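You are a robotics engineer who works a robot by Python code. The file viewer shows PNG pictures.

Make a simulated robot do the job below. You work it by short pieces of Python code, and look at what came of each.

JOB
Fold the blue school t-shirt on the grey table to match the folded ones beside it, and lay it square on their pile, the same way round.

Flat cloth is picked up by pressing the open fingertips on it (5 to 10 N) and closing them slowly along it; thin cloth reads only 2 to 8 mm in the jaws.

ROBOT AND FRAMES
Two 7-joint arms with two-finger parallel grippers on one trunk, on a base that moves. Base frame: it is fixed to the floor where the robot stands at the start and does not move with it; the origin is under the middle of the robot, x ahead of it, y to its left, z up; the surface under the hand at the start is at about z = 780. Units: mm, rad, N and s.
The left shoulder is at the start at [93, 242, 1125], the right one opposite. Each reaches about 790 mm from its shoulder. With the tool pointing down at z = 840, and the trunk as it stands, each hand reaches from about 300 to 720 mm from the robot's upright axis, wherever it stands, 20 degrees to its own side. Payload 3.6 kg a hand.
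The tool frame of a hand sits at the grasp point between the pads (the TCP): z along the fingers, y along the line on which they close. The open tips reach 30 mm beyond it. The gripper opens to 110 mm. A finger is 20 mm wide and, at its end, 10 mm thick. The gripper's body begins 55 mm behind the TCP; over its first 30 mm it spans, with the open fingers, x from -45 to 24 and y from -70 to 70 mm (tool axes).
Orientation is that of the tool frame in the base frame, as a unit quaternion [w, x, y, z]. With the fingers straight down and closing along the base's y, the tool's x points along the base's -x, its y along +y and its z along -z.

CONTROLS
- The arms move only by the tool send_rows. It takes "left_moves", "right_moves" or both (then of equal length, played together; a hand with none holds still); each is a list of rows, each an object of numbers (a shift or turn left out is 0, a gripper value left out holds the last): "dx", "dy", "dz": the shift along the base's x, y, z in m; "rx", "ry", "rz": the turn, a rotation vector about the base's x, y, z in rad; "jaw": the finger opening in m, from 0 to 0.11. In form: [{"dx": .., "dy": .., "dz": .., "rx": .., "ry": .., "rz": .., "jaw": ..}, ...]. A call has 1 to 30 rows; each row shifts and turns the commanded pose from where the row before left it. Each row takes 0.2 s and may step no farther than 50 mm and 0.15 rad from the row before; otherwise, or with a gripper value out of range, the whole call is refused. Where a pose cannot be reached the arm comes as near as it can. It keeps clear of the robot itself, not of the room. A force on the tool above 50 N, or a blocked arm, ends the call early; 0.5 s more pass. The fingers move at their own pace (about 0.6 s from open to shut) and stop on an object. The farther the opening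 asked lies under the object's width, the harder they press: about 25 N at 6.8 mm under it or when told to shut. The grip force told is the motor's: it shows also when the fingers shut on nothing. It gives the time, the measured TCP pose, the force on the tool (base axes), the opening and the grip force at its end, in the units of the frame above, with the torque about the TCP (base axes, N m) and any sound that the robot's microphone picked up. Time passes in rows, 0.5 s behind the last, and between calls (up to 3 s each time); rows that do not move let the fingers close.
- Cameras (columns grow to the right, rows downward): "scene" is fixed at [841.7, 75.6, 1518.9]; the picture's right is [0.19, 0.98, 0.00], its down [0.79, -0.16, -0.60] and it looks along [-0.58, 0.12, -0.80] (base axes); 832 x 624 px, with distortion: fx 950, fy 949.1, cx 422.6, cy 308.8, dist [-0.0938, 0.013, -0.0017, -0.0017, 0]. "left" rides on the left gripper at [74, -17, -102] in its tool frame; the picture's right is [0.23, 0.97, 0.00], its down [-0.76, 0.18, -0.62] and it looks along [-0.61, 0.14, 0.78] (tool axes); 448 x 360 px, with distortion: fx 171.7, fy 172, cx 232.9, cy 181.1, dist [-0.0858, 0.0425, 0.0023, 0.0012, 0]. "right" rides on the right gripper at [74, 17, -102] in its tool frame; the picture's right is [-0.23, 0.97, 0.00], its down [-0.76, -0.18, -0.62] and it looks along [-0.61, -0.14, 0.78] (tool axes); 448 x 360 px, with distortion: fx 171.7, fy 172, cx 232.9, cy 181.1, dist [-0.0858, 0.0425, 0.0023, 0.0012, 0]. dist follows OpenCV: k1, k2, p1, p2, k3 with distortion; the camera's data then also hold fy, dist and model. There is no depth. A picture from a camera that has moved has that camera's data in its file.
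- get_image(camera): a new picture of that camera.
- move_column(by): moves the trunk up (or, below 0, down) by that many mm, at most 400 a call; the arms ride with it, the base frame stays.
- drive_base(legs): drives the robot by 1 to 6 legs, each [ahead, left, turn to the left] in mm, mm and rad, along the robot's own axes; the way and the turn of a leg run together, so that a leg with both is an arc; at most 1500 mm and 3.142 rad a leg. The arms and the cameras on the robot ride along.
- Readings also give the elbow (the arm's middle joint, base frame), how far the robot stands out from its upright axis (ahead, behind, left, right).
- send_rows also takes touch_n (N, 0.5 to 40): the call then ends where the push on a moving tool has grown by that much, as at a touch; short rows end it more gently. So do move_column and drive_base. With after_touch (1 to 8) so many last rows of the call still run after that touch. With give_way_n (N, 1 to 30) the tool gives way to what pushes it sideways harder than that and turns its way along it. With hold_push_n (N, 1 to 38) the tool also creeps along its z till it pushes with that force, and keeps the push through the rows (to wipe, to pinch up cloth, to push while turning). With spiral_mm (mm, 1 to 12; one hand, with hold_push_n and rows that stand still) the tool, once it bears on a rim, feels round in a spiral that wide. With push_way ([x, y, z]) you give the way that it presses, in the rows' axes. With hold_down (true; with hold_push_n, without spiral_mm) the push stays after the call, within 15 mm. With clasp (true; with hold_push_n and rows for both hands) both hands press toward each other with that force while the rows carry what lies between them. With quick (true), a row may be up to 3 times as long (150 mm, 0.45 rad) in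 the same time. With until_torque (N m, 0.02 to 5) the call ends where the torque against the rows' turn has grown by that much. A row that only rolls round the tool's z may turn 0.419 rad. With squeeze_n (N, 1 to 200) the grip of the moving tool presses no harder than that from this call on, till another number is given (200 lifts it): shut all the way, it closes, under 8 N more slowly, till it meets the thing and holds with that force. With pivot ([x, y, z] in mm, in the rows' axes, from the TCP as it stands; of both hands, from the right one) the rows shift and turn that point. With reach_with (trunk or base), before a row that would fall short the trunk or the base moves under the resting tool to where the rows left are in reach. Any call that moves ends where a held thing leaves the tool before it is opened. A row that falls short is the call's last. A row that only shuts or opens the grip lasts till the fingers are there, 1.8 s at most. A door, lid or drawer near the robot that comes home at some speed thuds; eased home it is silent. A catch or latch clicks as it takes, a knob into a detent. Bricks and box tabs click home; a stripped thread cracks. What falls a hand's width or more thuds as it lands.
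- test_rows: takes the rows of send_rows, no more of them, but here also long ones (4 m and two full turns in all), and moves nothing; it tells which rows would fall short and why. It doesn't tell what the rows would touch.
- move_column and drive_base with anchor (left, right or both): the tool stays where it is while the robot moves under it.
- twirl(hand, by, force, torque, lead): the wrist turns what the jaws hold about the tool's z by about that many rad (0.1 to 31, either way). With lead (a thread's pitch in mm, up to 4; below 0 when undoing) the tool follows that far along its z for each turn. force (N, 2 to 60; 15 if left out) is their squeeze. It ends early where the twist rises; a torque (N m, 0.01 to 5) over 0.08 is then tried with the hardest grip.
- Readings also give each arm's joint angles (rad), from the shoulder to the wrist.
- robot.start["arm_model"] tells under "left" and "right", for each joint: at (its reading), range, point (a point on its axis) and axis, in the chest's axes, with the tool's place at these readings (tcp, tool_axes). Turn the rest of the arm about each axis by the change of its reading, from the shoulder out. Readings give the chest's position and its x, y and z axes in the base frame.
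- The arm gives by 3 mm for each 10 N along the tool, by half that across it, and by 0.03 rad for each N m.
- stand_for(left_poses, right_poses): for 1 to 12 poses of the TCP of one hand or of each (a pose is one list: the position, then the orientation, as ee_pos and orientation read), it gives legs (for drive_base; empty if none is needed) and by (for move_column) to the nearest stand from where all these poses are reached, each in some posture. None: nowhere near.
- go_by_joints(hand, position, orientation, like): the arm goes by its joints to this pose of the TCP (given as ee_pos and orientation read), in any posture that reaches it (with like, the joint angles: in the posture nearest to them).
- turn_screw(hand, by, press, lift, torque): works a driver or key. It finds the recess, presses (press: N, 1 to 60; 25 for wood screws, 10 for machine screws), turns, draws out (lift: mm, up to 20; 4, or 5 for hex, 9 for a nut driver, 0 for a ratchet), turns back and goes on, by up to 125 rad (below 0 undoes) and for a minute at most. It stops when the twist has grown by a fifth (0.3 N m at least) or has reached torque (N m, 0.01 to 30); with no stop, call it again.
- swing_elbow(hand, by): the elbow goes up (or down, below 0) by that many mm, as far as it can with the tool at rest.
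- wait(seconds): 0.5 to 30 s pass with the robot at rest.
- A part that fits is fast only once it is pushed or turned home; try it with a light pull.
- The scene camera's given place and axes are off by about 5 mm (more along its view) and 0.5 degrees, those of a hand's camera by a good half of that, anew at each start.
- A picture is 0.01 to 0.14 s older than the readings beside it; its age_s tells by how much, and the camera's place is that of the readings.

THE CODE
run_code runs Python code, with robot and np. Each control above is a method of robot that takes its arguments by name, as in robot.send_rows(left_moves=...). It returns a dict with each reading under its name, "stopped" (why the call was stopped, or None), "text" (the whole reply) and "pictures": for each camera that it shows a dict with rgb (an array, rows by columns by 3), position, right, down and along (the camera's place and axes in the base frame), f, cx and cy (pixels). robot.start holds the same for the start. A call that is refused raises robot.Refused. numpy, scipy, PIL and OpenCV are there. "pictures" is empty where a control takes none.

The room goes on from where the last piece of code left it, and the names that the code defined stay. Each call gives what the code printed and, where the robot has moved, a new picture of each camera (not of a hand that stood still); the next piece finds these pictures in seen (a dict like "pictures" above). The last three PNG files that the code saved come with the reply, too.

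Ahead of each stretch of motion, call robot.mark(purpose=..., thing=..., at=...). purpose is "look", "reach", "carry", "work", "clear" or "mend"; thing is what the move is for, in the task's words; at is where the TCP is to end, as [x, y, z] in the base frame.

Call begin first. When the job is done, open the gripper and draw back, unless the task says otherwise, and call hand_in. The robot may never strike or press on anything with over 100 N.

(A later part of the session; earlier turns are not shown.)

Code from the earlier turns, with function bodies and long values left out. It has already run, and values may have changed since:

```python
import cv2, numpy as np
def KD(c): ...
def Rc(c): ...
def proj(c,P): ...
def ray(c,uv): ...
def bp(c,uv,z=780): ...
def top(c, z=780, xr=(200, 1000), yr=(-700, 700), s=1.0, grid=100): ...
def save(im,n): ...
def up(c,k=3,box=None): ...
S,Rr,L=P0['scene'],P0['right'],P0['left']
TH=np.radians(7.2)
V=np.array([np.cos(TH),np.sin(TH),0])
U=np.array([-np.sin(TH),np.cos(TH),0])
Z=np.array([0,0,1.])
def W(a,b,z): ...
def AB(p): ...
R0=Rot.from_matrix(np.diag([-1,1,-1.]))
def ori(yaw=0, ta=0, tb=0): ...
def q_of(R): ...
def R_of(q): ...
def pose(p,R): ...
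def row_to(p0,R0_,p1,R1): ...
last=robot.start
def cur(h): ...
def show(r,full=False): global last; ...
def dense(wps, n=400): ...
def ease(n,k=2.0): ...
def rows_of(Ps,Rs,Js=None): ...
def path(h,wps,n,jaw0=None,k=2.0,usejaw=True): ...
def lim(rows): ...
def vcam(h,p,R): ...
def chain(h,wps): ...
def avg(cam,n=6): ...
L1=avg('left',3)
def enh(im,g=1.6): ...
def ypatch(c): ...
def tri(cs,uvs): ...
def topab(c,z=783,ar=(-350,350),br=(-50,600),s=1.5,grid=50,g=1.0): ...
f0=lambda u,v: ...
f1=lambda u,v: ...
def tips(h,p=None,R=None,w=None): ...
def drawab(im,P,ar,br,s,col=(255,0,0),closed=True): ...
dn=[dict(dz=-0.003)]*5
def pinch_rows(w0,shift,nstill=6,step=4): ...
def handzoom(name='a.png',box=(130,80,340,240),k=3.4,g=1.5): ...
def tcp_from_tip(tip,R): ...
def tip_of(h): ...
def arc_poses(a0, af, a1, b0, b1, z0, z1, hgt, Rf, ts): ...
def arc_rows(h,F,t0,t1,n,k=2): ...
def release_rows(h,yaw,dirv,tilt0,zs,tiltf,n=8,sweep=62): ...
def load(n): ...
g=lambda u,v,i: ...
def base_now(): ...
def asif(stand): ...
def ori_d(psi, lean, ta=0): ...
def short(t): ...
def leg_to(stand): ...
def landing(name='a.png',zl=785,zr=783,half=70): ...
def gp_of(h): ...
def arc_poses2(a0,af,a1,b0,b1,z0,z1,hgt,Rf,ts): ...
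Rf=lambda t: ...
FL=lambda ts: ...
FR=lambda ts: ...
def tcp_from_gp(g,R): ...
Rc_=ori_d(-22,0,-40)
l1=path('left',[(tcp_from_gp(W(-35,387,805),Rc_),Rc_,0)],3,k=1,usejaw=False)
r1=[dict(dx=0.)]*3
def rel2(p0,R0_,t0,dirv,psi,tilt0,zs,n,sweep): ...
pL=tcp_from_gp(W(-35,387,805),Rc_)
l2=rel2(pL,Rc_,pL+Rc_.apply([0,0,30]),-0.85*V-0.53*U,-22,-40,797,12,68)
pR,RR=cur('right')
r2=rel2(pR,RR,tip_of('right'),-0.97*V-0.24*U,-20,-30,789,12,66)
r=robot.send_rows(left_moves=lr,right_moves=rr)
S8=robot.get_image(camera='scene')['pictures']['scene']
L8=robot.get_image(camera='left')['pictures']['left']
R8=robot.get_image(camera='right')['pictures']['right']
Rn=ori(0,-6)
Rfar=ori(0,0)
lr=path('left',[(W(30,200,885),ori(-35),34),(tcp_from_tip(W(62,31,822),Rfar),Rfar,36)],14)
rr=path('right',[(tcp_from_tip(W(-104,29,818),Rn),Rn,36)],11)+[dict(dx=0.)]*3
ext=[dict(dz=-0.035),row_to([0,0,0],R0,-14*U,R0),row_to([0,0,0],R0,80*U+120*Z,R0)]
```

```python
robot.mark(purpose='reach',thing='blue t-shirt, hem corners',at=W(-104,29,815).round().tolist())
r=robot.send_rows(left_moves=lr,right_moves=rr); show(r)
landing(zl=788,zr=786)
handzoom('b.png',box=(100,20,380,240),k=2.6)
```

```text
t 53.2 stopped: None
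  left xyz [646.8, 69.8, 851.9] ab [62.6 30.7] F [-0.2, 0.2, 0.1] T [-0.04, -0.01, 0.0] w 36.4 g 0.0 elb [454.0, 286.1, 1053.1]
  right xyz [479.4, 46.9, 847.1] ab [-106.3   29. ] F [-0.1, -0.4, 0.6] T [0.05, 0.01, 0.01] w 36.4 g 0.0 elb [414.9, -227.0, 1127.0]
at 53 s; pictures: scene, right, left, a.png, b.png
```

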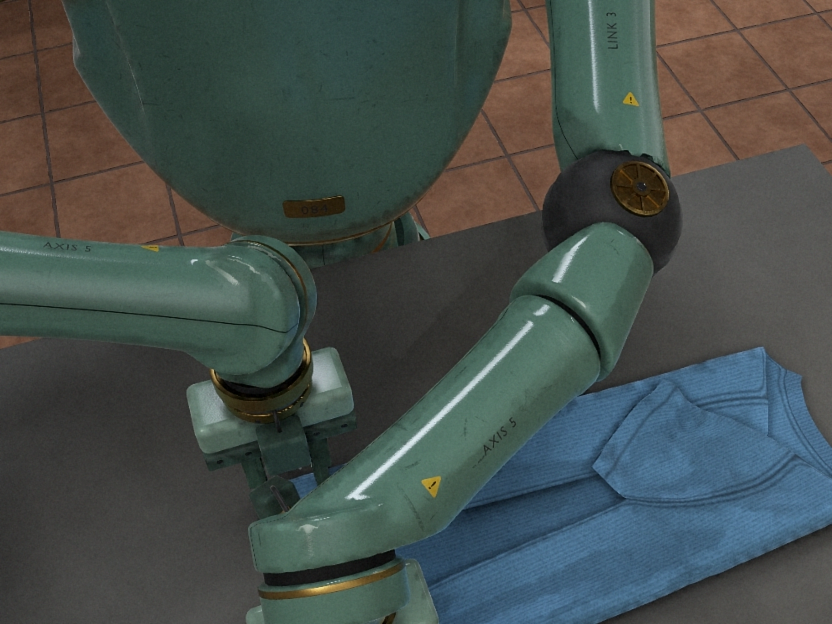

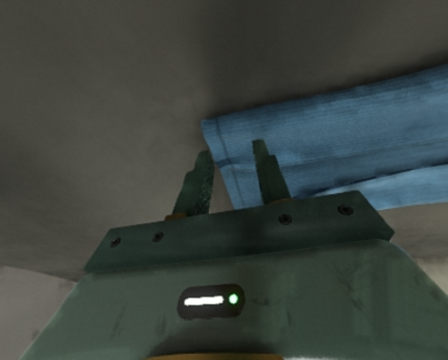

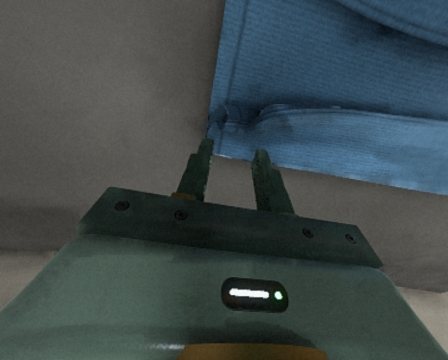

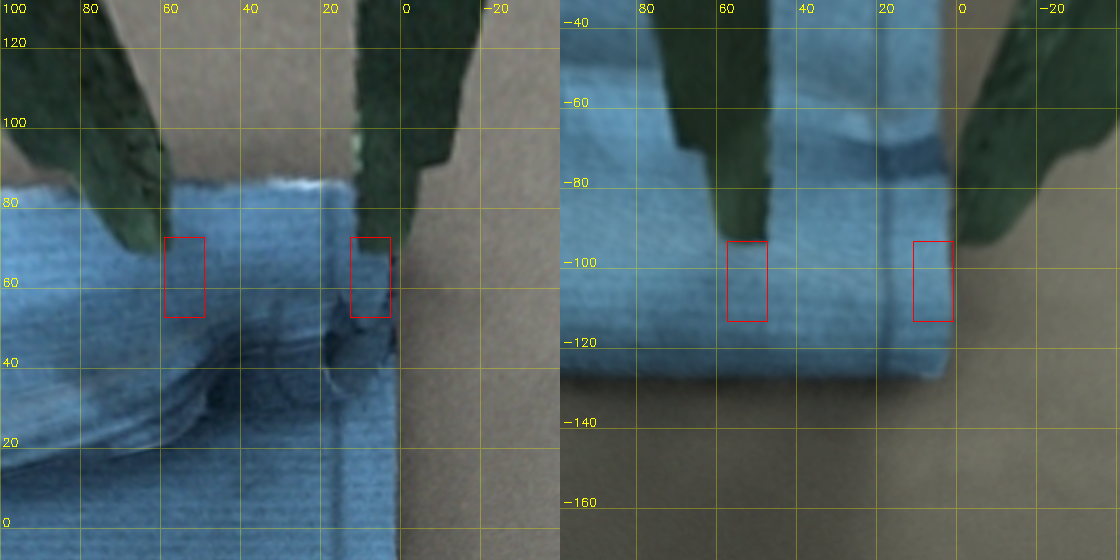

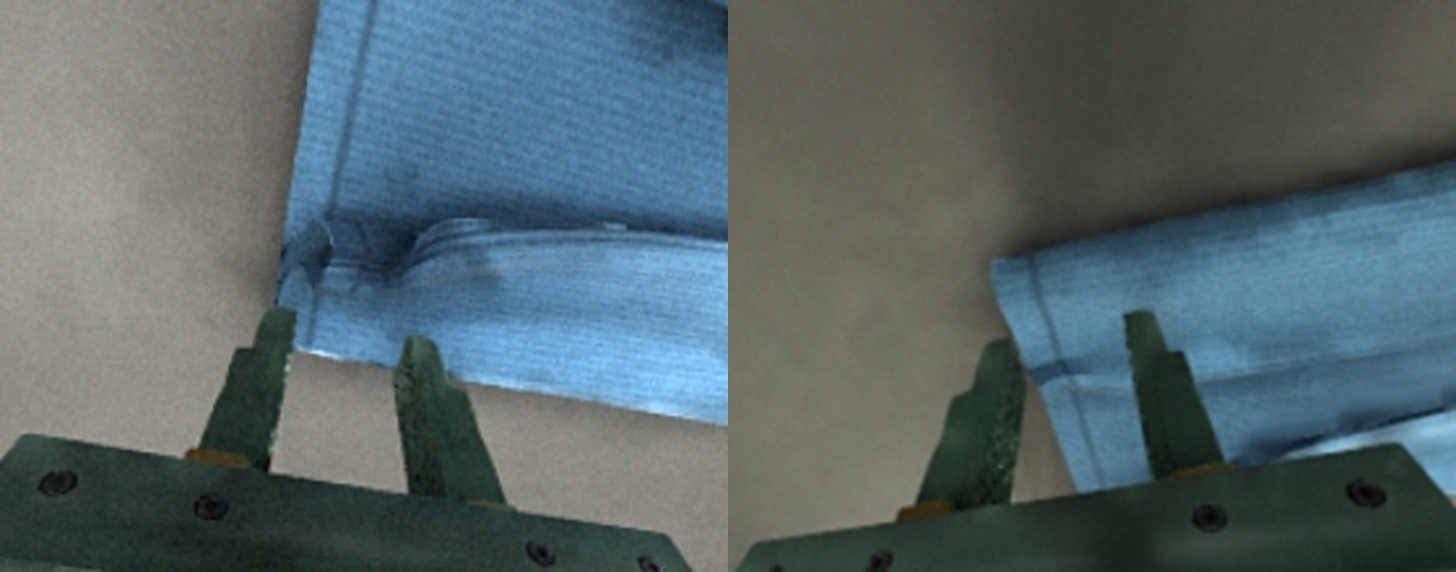

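```python
lr=path('left',[(tcp_from_tip(W(64,31,796),Rfar),Rfar,36)],4,k=1,usejaw=False)
rr=path('right',[(tcp_from_tip(W(-104,32,793),Rn),Rn,36)],4,k=1,usejaw=False)
r=robot.send_rows(left_moves=lr+dn,right_moves=rr+dn,touch_n=2.5); show(r)
print(AB(tip_of('left')),AB(tip_of('right')))
pr=pinch_rows(36,-14*U,nstill=7)
robot.mark(purpose='work',thing='blue t-shirt, pinch up hem',at=(cur('right')[0]-14*U).round().tolist())
r=robot.send_rows(left_moves=pr,right_moves=pr,hold_push_n=7,push_way=[0,0,-1]); show(r)
print(AB(tip_of('left')),AB(tip_of('right')))
handzoom('b.png',box=(100,20,380,240),k=2.6)
S9=robot.get_image(camera='scene')['pictures']['scene']
save(topab(S9,786,ar=(-200,150),br=(-50,560),s=2,g=1.2),'a.png')
```

```text
t 55.6 stopped: stopped in row 9 (left hand): the force on the tool changed by as much as was asked; the commanded pose now lies on the row's line, as far along as the tool got
  left xyz [648.1, 70.4, 819.2] ab [64.  31.1] F [0.0, 0.0, 1.7] T [-0.01, -0.01, 0.01] w 35.4 g 0.1 elb [447.9, 279.2, 1037.9]
  right xyz [478.0, 50.3, 815.5] ab [-107.3   32.5] F [0.1, -0.2, 1.5] T [0.04, -0.04, 0.01] w 36.4 g 0.0 elb [417.0, -218.0, 1107.9]
[ 64.00180412  31.0635181  789.20005999] [-104.27899326   32.37359979  785.64998816]
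t 59.5 stopped: None
  left xyz [649.4, 57.6, 819.1] ab [63.7 18.3] F [-1.0, 2.3, 7.2] T [0.03, 0.05, 0.0] w 8.5 g 17.6 elb [444.0, 259.1, 1041.0]
  right xyz [479.6, 38.4, 814.3] ab [-107.2   20.5] F [-0.6, 2.1, 7.4] T [0.06, 0.03, 0.0] w 8.2 g 15.7 elb [414.1, -229.9, 1108.0]
[ 63.86312036  18.13037049 789.10078001] [-104.11630792   20.48580206  784.45648811]
at 59 s; pictures: scene, right, left, b.png, a.png
```

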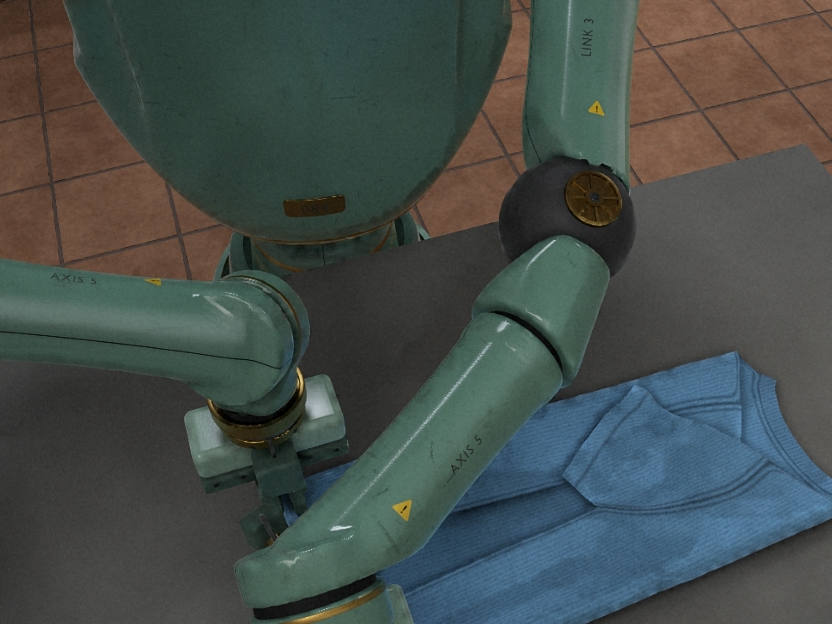

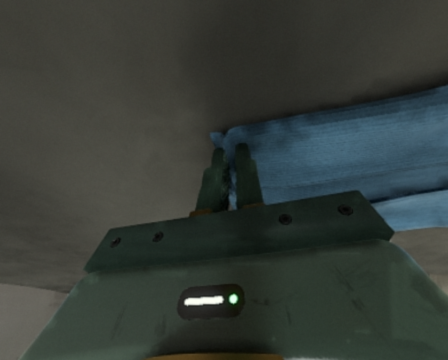

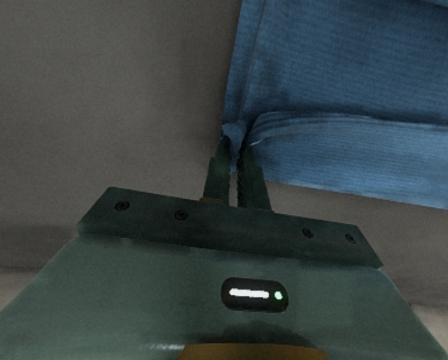

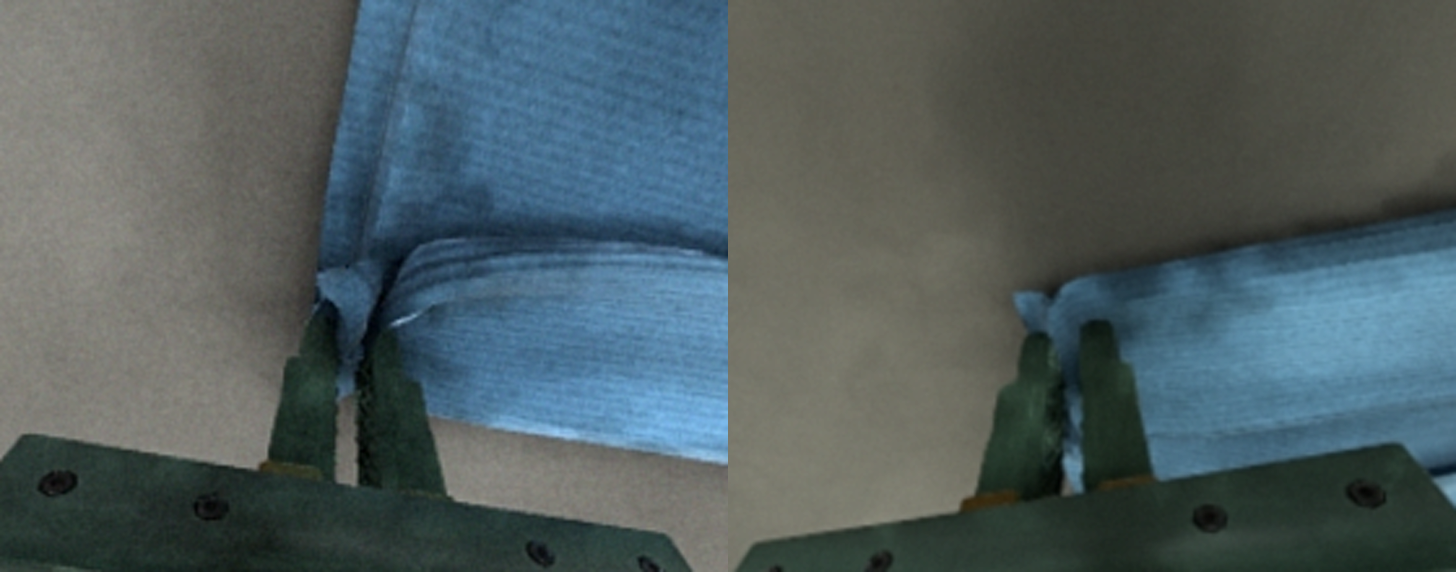

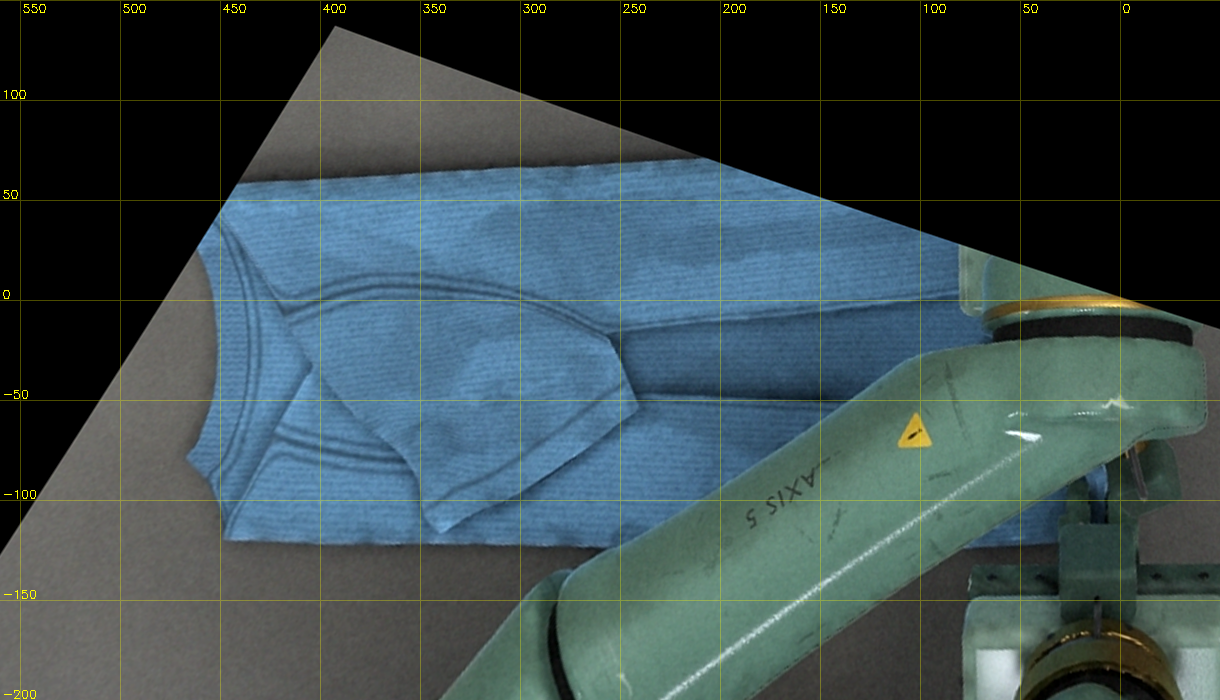

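```python
def tipwp(a,b,z,ta,tb,j=0):
    R=ori(0,ta,tb); return (tcp_from_tip(W(a,b,z),R),R,j)
lr=path('left',[tipwp(64,42,842,0,3),tipwp(64,95,905,0,10)],8,usejaw=False)
rr=path('right',[tipwp(-104,44,838,-6,3),tipwp(-104,97,901,-6,10)],8,usejaw=False)
print(lim(lr),short(robot.test_rows(left_moves=lr,right_moves=rr)['text']))
robot.mark(purpose='work',thing='blue t-shirt, fold hem up to collar',at=tipwp(-108,418,806,-6,25)[0].round().tolist())
r=robot.send_rows(left_moves=lr,right_moves=rr); show(r)
```

```text
(np.float64(24.1), np.float64(0.034)) every row is in reach
t 61.4 stopped: None
  left xyz [639.5, 138.4, 931.7] ab [64.  99.7] F [-0.4, 0.4, -0.2] T [-0.04, -0.02, 0.01] w 7.5 g 14.7 elb [460.0, 395.9, 1070.0]
  right xyz [469.8, 118.3, 927.5] ab [-106.9  101. ] F [0.0, -0.3, 0.3] T [0.07, -0.02, 0.01] w 7.5 g 14.5 elb [422.1, -129.1, 1193.2]
at 62 s; pictures: scene, right, left
```

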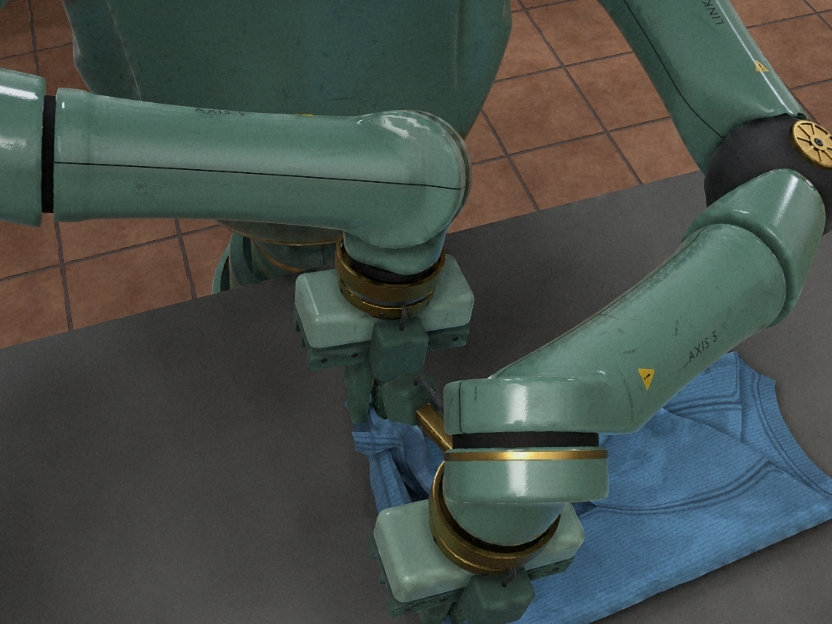

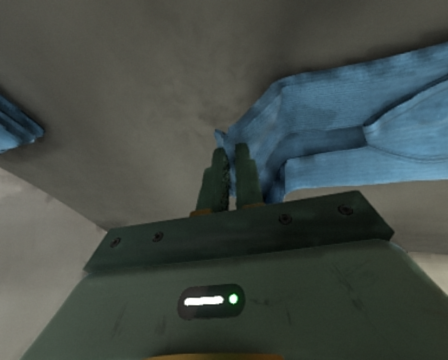

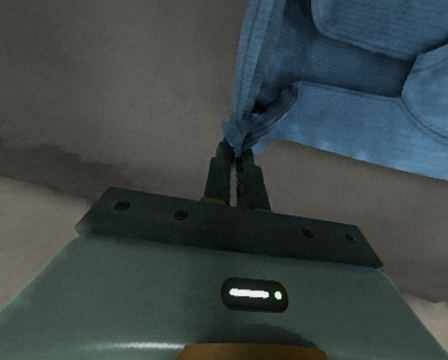

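```python
bp0=AB(base_now()[0]); hd=np.degrees(base_now()[1]-TH); print(bp0,hd)
lg=leg_to((bp0[0]-4,bp0[1]+252,hd)); print(lg)
r=robot.drive_base(legs=[lg]); show(r); print(AB(base_now()[0]),np.degrees(base_now()[1]-TH),AB(tip_of('left')),AB(tip_of('right')),AB(r['left_elbow']))
```

```text
[-531.04130206  152.76169514    0.        ] -11.61177502250734
[-54.64050214887257, 246.0374270815704, -1.3877787807814457e-17]
t 64.0 stopped: None
  left xyz [604.8, 392.0, 931.4] ab [ 61.4 355.6] F [-0.7, 0.4, 0.0] T [-0.04, -0.06, 0.01] w 7.5 g 14.4 elb [424.0, 649.0, 1070.0]
  right xyz [435.3, 371.2, 927.4] ab [-109.4  356.2] F [-0.1, 0.2, 0.5] T [0.0, -0.03, 0.0] w 7.5 g 14.8 elb [388.1, 124.1, 1193.0]
[-535.20696403  400.63837266    0.        ] -11.554479242994258 [ 61.27381325 350.40864723 901.85522883] [-106.3389674   351.05905635  898.00833597] [ -85.80959664  633.24814498 1070.        ]
at 64 s; pictures: scene, right, left
```

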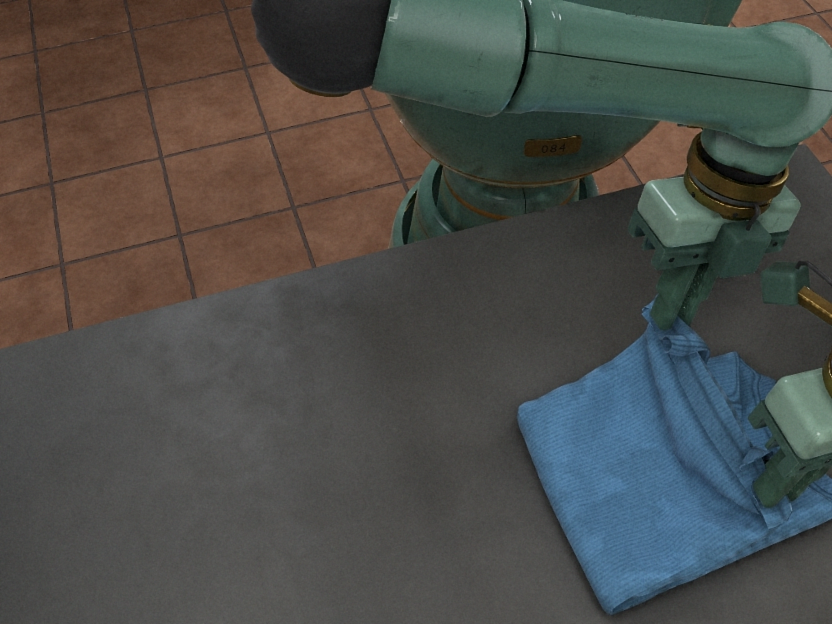

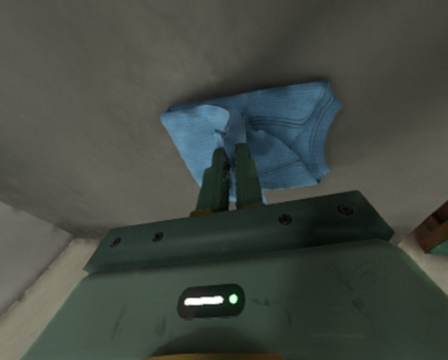

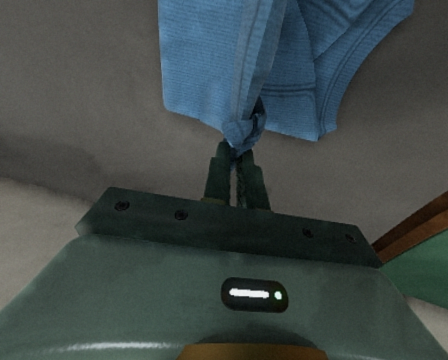

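```python
S10=seen['scene'];L10=seen['left'];R10=seen['right']
k=dict(ar=(-180,130),br=(150,520),s=1.4,g=1.3)
save(np.hstack([topab(S10,792,**k),topab(L10,790,**k),topab(R10,786,**k)]),'a.png')
save(enh(up(S10,3,(500,280,832,624)),1.3),'b.png')
```

```text
at 64 s; pictures: a.png, b.png
```

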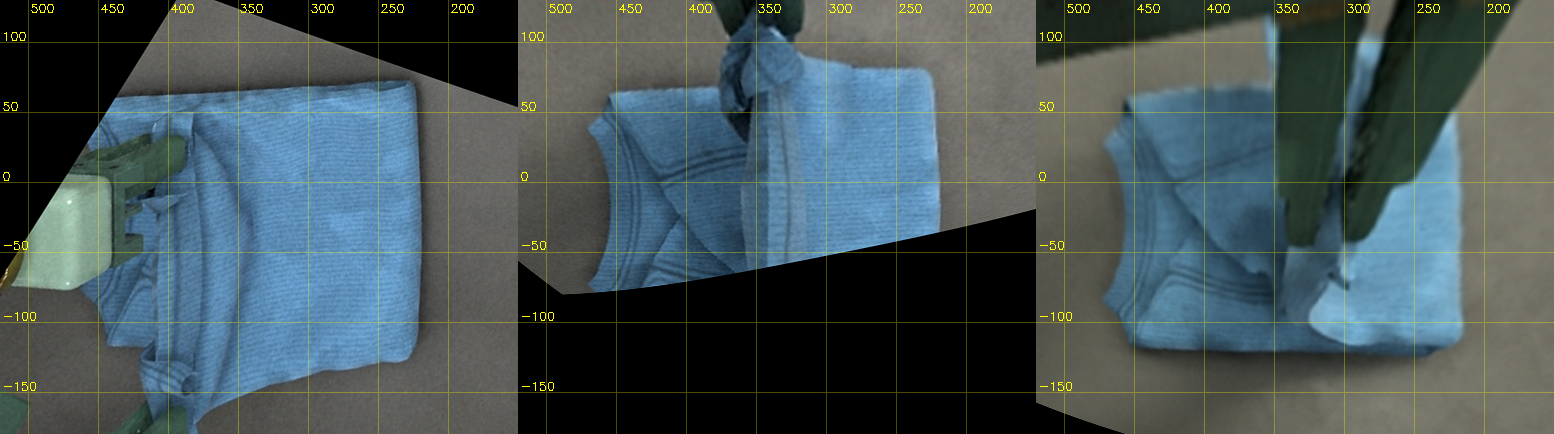

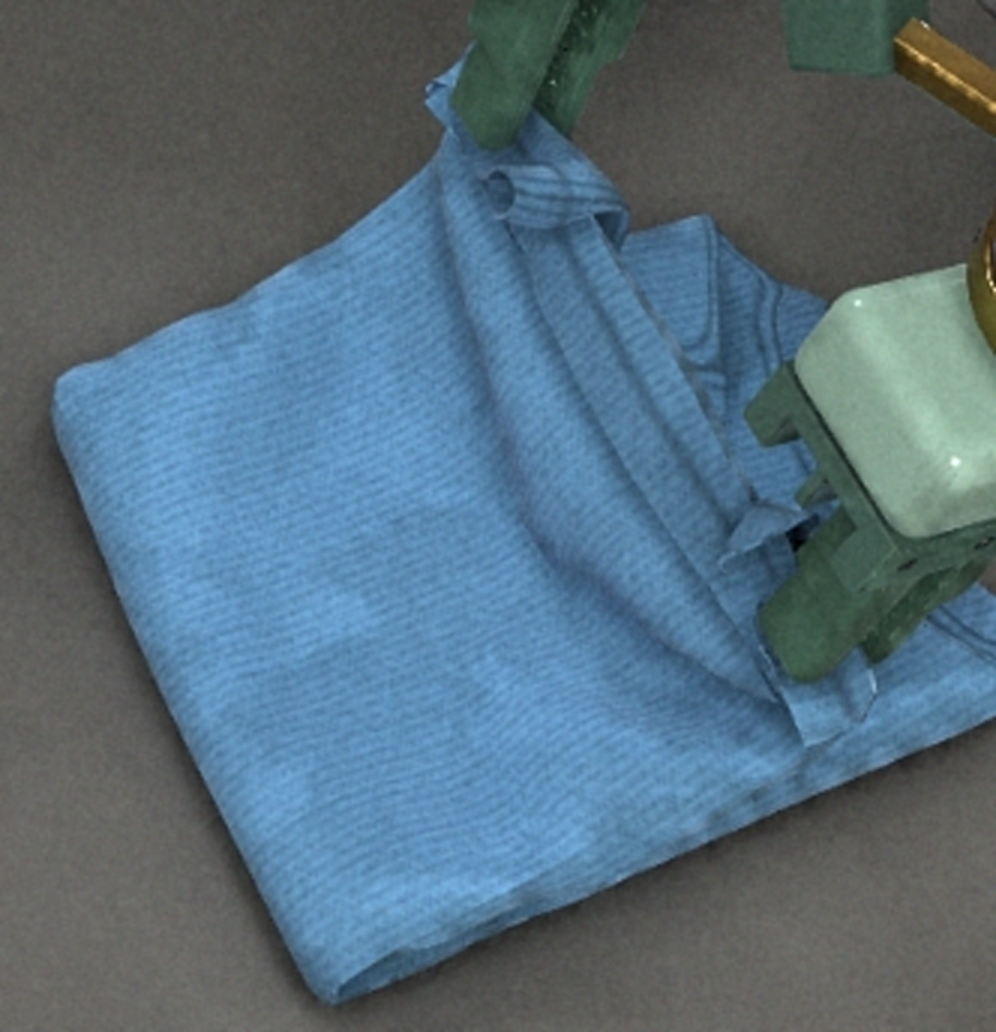

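```python
lr=path('left',[tipwp(60,392,858,0,18),tipwp(59,412,811,0,26)],8,usejaw=False)
rr=path('right',[tipwp(-107,393,854,-6,18),tipwp(-107,413,807,-6,26)],8,usejaw=False)
print(lim(lr),short(robot.test_rows(left_moves=lr,right_moves=rr)['text']))
r=robot.send_rows(left_moves=lr,right_moves=rr); show(r); print(AB(r['left_elbow']))
S10=robot.get_image(camera='scene')['pictures']['scene']
save(topab(S10,795,ar=(-180,130),br=(150,520),s=2.5,g=1.3),'a.png')
handzoom('b.png',box=(100,0,380,240),k=2.6)
```

```text
(np.float64(19.9), np.float64(0.051)) every row is in reach
t 66.3 stopped: None
  left xyz [594.0, 460.4, 838.1] ab [ 59.2 424.8] F [-0.2, -0.1, 0.1] T [-0.02, -0.02, 0.01] w 7.1 g 14.2 elb [367.1, 734.9, 987.0]
  right xyz [425.8, 440.1, 833.6] ab [-110.2  425.8] F [0.0, -0.2, 1.2] T [0.12, -0.02, 0.01] w 7.5 g 13.6 elb [366.0, 245.8, 1090.9]
[-131.49479838  725.60225882  987.        ]
at 68 s; pictures: scene, right, left, a.png, b.png
```

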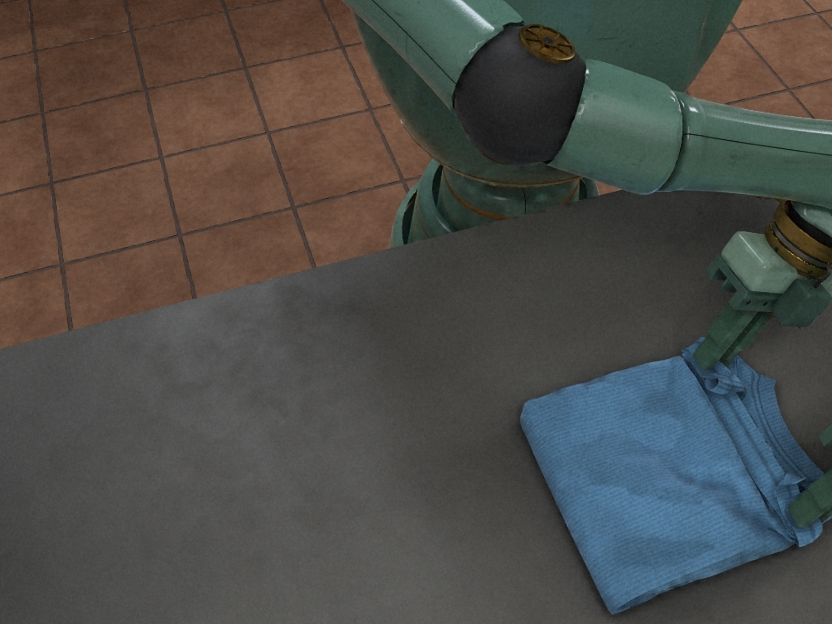

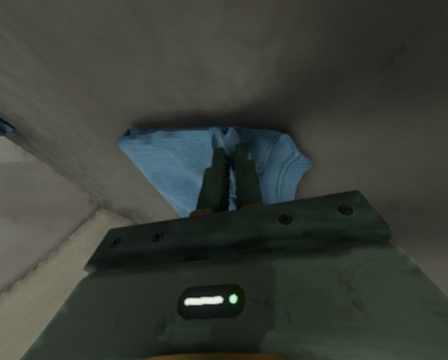

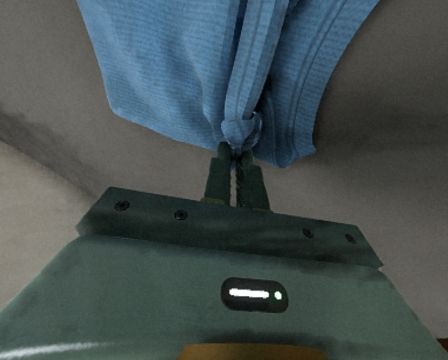

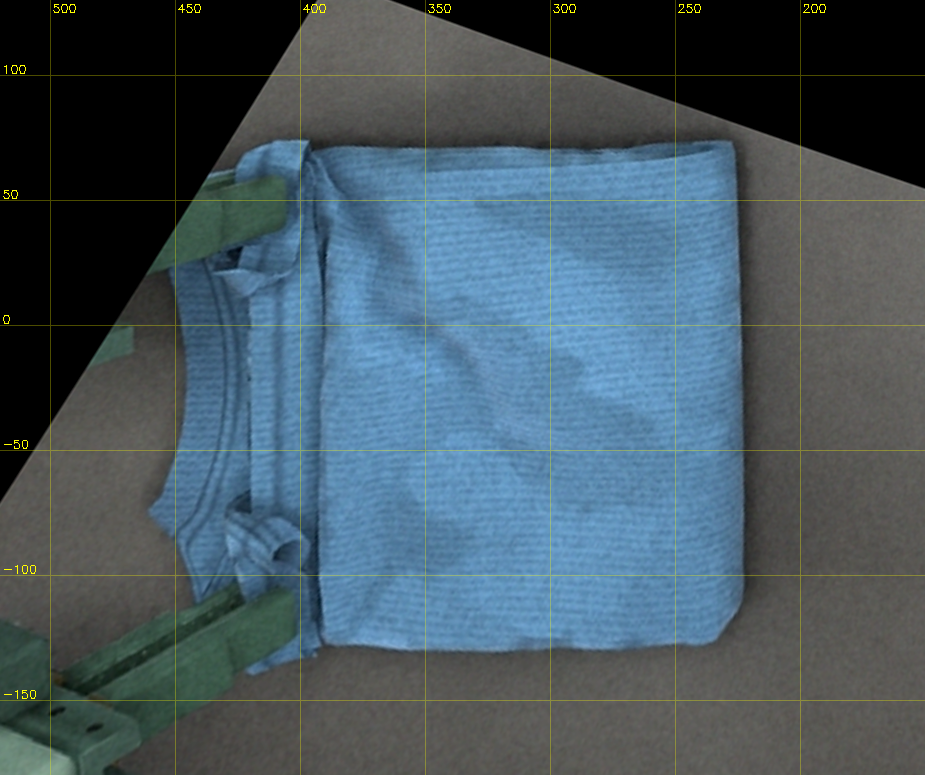

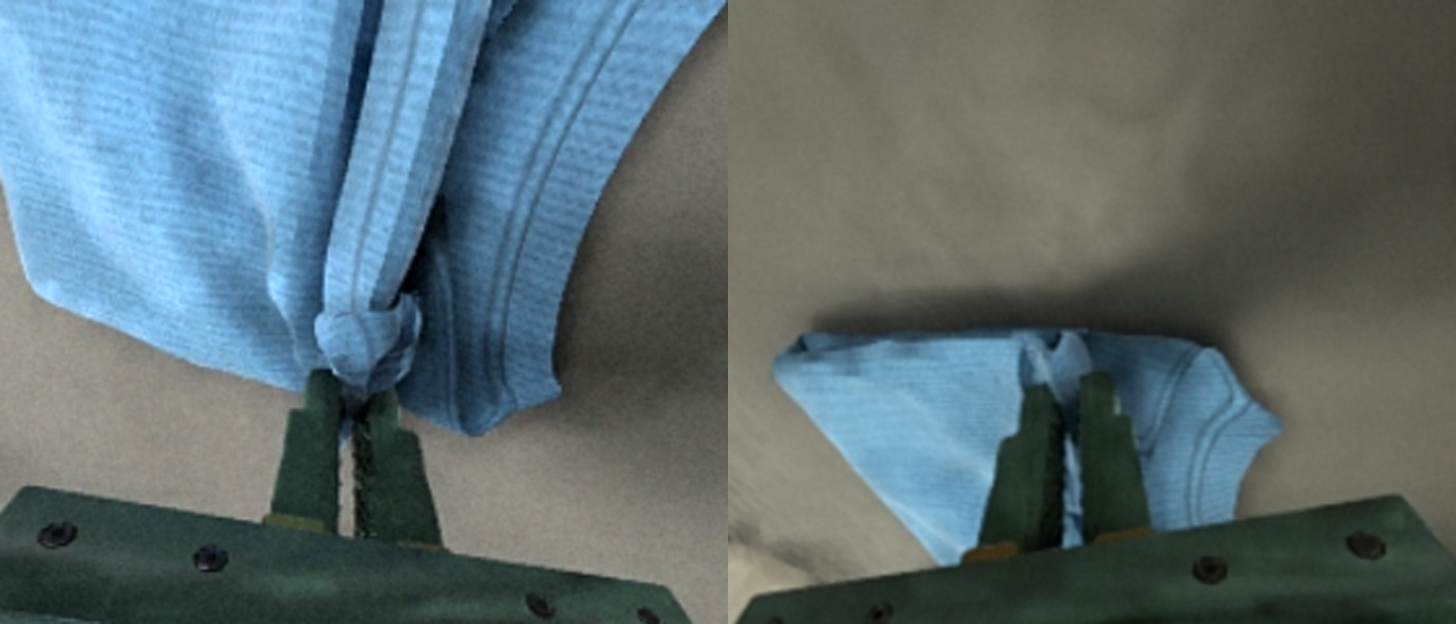

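```python
def rel3(h,ta,tilt0,zs,n,sweep,dirv,wend=40,up_=50):
    p0,R0_=cur(h); t0=tip_of(h); wps=[(p0,R0_,19)]
    for da,z,tl_,j in [(10,zs+9,0.65,23),(33,zs+1,0.25,26),(sweep,zs,0.0,26),(sweep+6,zs+up_,0,wend)]:
        R=ori(0,ta,tilt0*tl_); p=t0+dirv*da; p[2]=z; wps.append((tcp_from_tip(p,R),R,j))
    s,fp,fr,fj=dense(wps); t=np.clip(ease(n,1.5)*s[-1],0,s[-1])
    return [dict(jaw=0.019)]+rows_of(fp(t),fr(t),fj(t))
lr=rel3('left',0,26,797,12,72,U); rr=rel3('right',-6,26,793,12,72,U)
print(lim(lr),lim(rr),short(robot.test_rows(left_moves=lr,right_moves=rr)['text']))
```

```text
(np.float64(25.3), np.float64(0.057)) (np.float64(25.3), np.float64(0.057)) every row is in reach
at 70 s; pictures: scene
```

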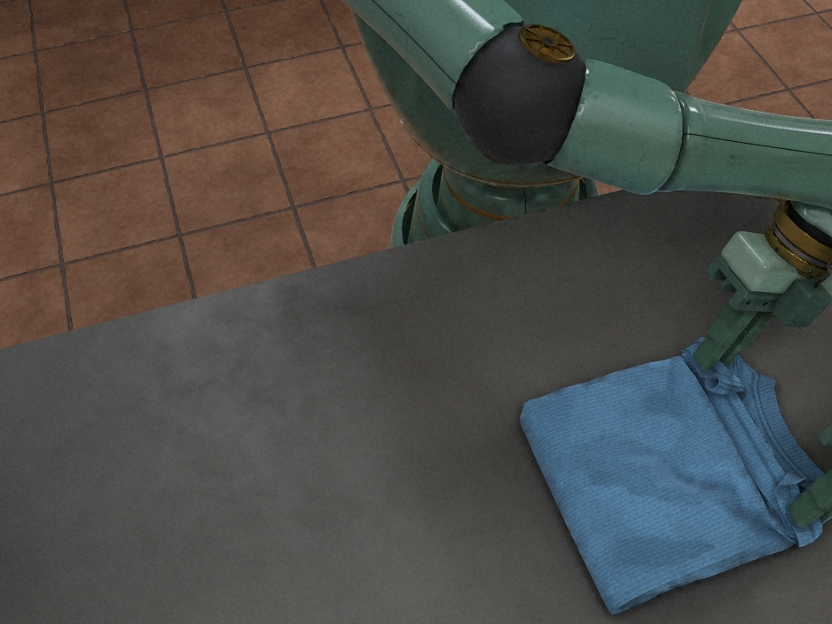

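```python
chk=robot.get_image(camera='scene')
print(chk['text'][:600])
same=all(np.linalg.norm(np.array(chk[h+'_ee_pos'])-cur(h)[0])<3 for h in ('left','right')) if 'left_ee_pos' in chk else None
print('same pose as last reading:',same)
if same is not False:
    robot.mark(purpose='clear',thing='blue t-shirt, hem',at=W(-110,491,873).round().tolist())
    r=robot.send_rows(left_moves=lr,right_moves=rr); show(r); print(AB(r['left_elbow']))
    S11=robot.get_image(camera='scene')['pictures']['scene']; L11=robot.get_image(camera='left')['pictures']['left']; R11=robot.get_image(camera='right')['pictures']['right']
    k=dict(ar=(-180,130),br=(170,530),s=1.4,g=1.3)
    save(np.hstack([topab(S11,795,**k),topab(L11,797,**k),topab(R11,793,**k)]),'a.png')
    save(enh(up(S11,3,(500,280,832,624)),1.3),'b.png')
```

```text
taken
same pose as last reading: None
t 77.9 stopped: None
  left xyz [585.2, 524.5, 876.8] ab [ 58.5 489.5] F [0.1, 0.2, 0.0] T [-0.03, 0.0, 0.0] w 40.1 g 0.0 elb [391.1, 739.1, 1050.0]
  right xyz [417.7, 504.6, 873.8] ab [-110.2  490.8] F [-0.3, -0.2, 0.5] T [0.02, -0.02, 0.01] w 40.1 g 0.0 elb [377.0, 211.9, 1075.1]
[-107.15764597  726.76114296 1050.        ]
at 78 s; pictures: scene, right, left, a.png, b.png
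```

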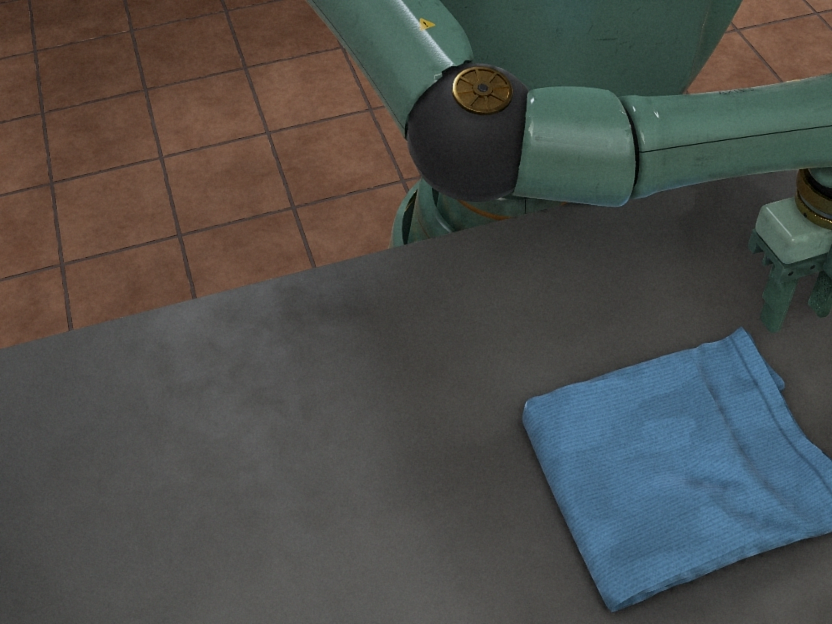

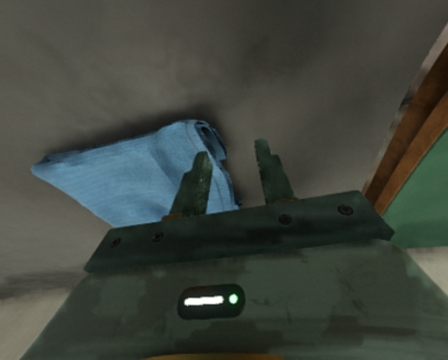

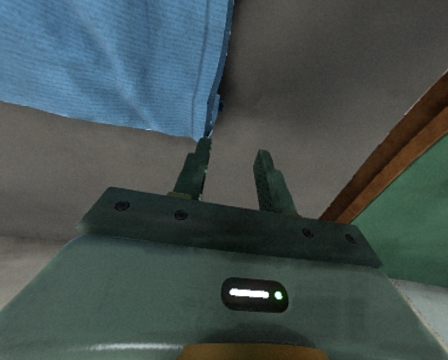

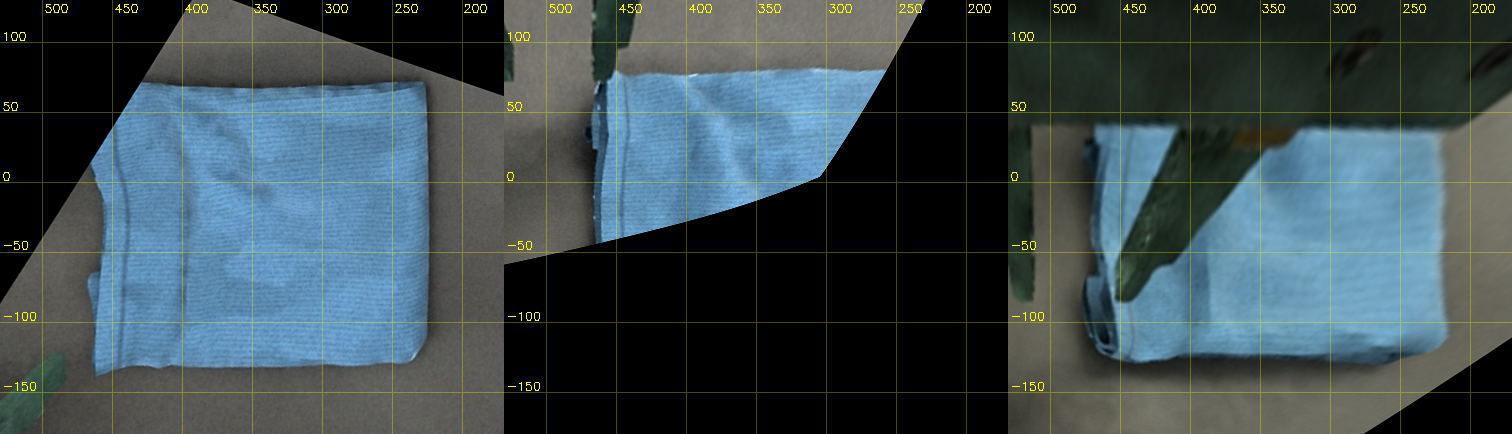

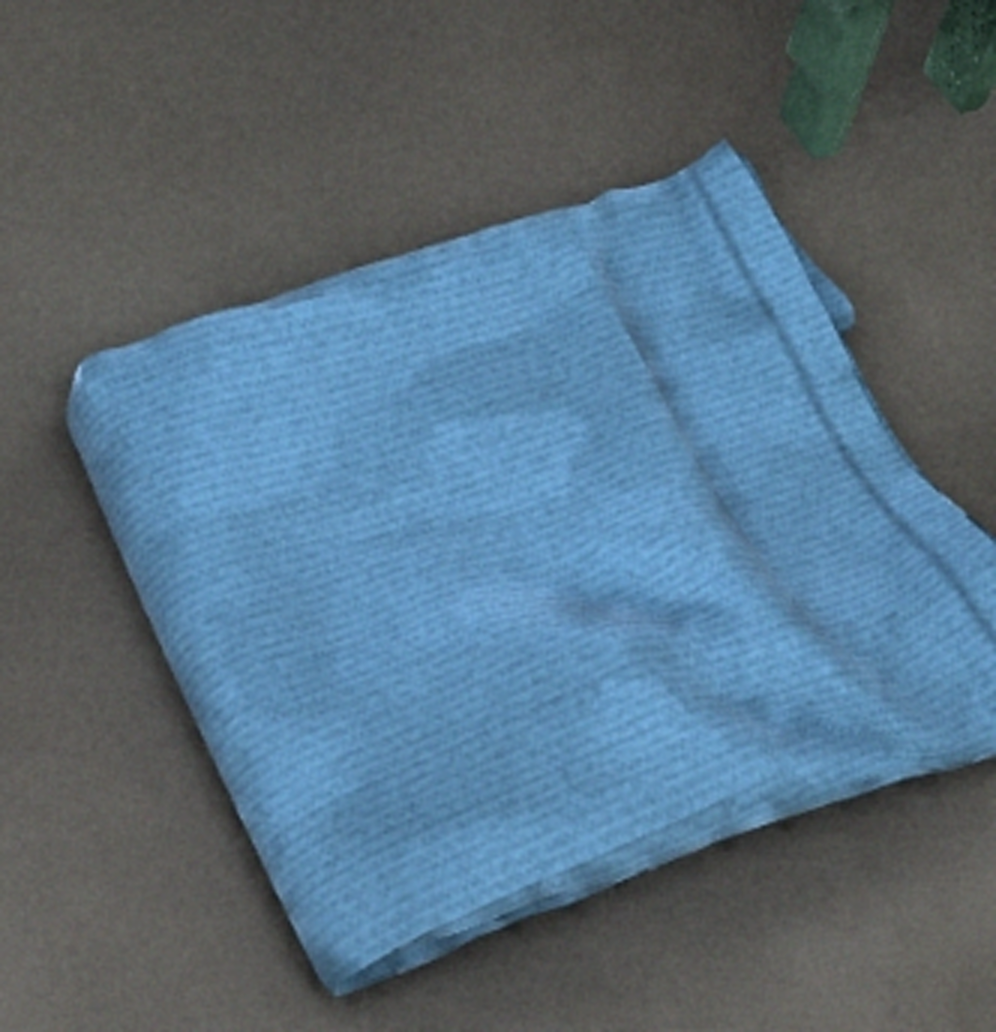

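```python
def tp(a,b,z,ta,tb,yaw=0):
    R=ori(yaw,ta,tb); return (tcp_from_tip(W(a,b,z),R),R)
def shoulder(stand,sg):
    ph=np.radians(stand[2]); return np.array([stand[0]+93*np.cos(ph)-sg*242*np.sin(ph),stand[1]+93*np.sin(ph)+sg*242*np.cos(ph),1125])
def elbow_min_b(stand,p,R):
    S_=shoulder(stand,-1); w=AB(p+R.apply([0,0,-190])); d=np.linalg.norm(w-S_); n=(w-S_)/d
    x=(313**2-289**2+d*d)/(2*d); rho=np.sqrt(max(0,313**2-x*x)); return round(S_[1]+n[1]*x-rho*np.sqrt(1-n[1]**2))
TA=-8
for phi in (-38,-45):
  for s1,s2 in [((-548,410,phi),(-620,-20,phi)),((-548,410,phi),(-640,-40,phi)),((-548,410,phi),(-600,0,phi))]:
    f1=asif(s1); f2=asif(s2)
    da=s2[0]-s1[0]; db=s2[1]-s1[1]
    def seq(a0,a1,ta):
        return [f1(*tp(a0,235,840,ta,-6)),f1(*tp(a0,235,790,ta,-6)),f1(*tp(a0-30,200,920,ta,15)),f1(*tp(a1-da+10,-430-db,1085,ta,35)),
                f2(*tp(a1+15,-550,1070,ta,40,3)),f2(*tp(a1+8,-435,985,ta,40,3)),f2(*tp(a1,-315,848,ta,40,3)),f2(*tp(a1,-265,850,ta,25,3)),f2(*tp(a1,-220,930,ta,15,3))]
    lw=seq(60,-138,0); rw=seq(-100,-298,TA)
    t=robot.test_rows(left_moves=chain('left',lw),right_moves=chain('right',rw))['text']
    print(s1,s2,'worst elbow b',elbow_min_b(s2,*tp(-283,-550,1070,TA,40,3)),'\n   ',t.replace('with reach_with the robot looks for a place from which the rows are in reach','')[:520])
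```

```text
(-548, 410, -38) (-620, -20, -38) worst elbow b -545 
    every row is in reach
(-548, 410, -38) (-640, -40, -38) worst elbow b -552 
    every row is in reach
(-548, 410, -38) (-600, 0, -38) worst elbow b -536 
    left hand would fall short: row 5 (row 5: the arm is stretched; short by 10.0 mm and 0.0 rad; the last pose is in reach with the trunk moved by -100.0 mm; )
right hand would fall short: row 5 (row 5: joint 3, 7 at its end (1 is at the shoulder); short by 11.0 mm and 0.017 rad; another posture of the arm reaches the last pose; )
(-548, 410, -45) (-620, -20, -45) worst elbow b -524 
    right hand would fall short: row 5 (row 5: joint 7 at its end (1 is at the shoulder); short by 60.0 mm and 0.052 rad; another posture of the arm reaches the last pose; )
(-548, 410, -45) (-640, -40, -45) worst elbow b -529 
    right hand would fall short: row 5 (row 5: joint 7 at its end (1 is at the shoulder); short by 85.0 mm and 0.087 rad; another posture of the arm reaches the last pose; )
(-548, 410, -45) (-600, 0, -45) worst elbow b -516 
    right hand would fall short: row 5 (row 5: joint 7 at its end (1 is at the shoulder); short by 58.0 mm and 0.07 rad; another posture of the arm reaches the last pose; )
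at 78 s; pictures: scene
```

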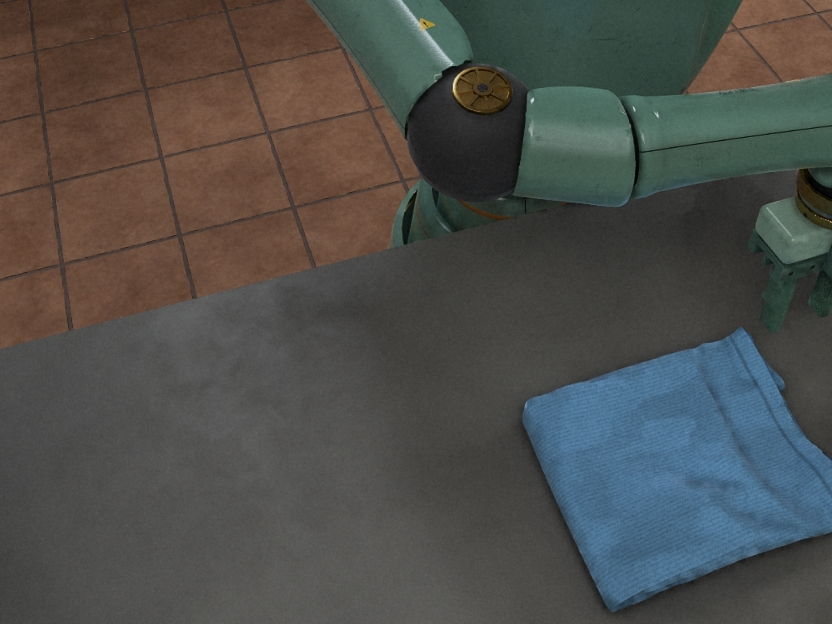

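```python
lg=leg_to((-548,410,-37)); print(lg)
robot.mark(purpose='reach',thing='folded blue t-shirt, fold edge',at=W(-100,235,820).round().tolist())
r=robot.drive_base(legs=[lg]); show(r); print(AB(base_now()[0]),np.degrees(base_now()[1]-TH))
L12=robot.get_image(camera='left')['pictures']['left']; R12=robot.get_image(camera='right')['pictures']['right']
k=dict(ar=(-180,130),br=(150,400),s=2.2,g=1.3,grid=25)
save(np.hstack([topab(L12,797,**k),topab(R12,793,**k)]),'a.png')
```

```text
[-15.638964206871812, 3.3009218257412924, -0.44410811709431025]
t 79.9 stopped: None
  left xyz [584.9, 271.4, 876.8] ab [ 26.5 238.5] F [0.4, 0.0, 0.0] T [0.01, 0.07, 0.01] w 40.1 g 0.0 elb [500.1, 547.2, 1050.0]
  right xyz [424.5, 324.5, 873.4] ab [-126.   311.2] F [-0.1, 0.2, 0.9] T [-0.01, 0.01, 0.0] w 40.1 g 0.2 elb [263.1, 77.1, 1075.1]
[-543.4873008  414.0821825    0.       ] -36.821918008263566
at 80 s; pictures: scene, right, left, a.png
```

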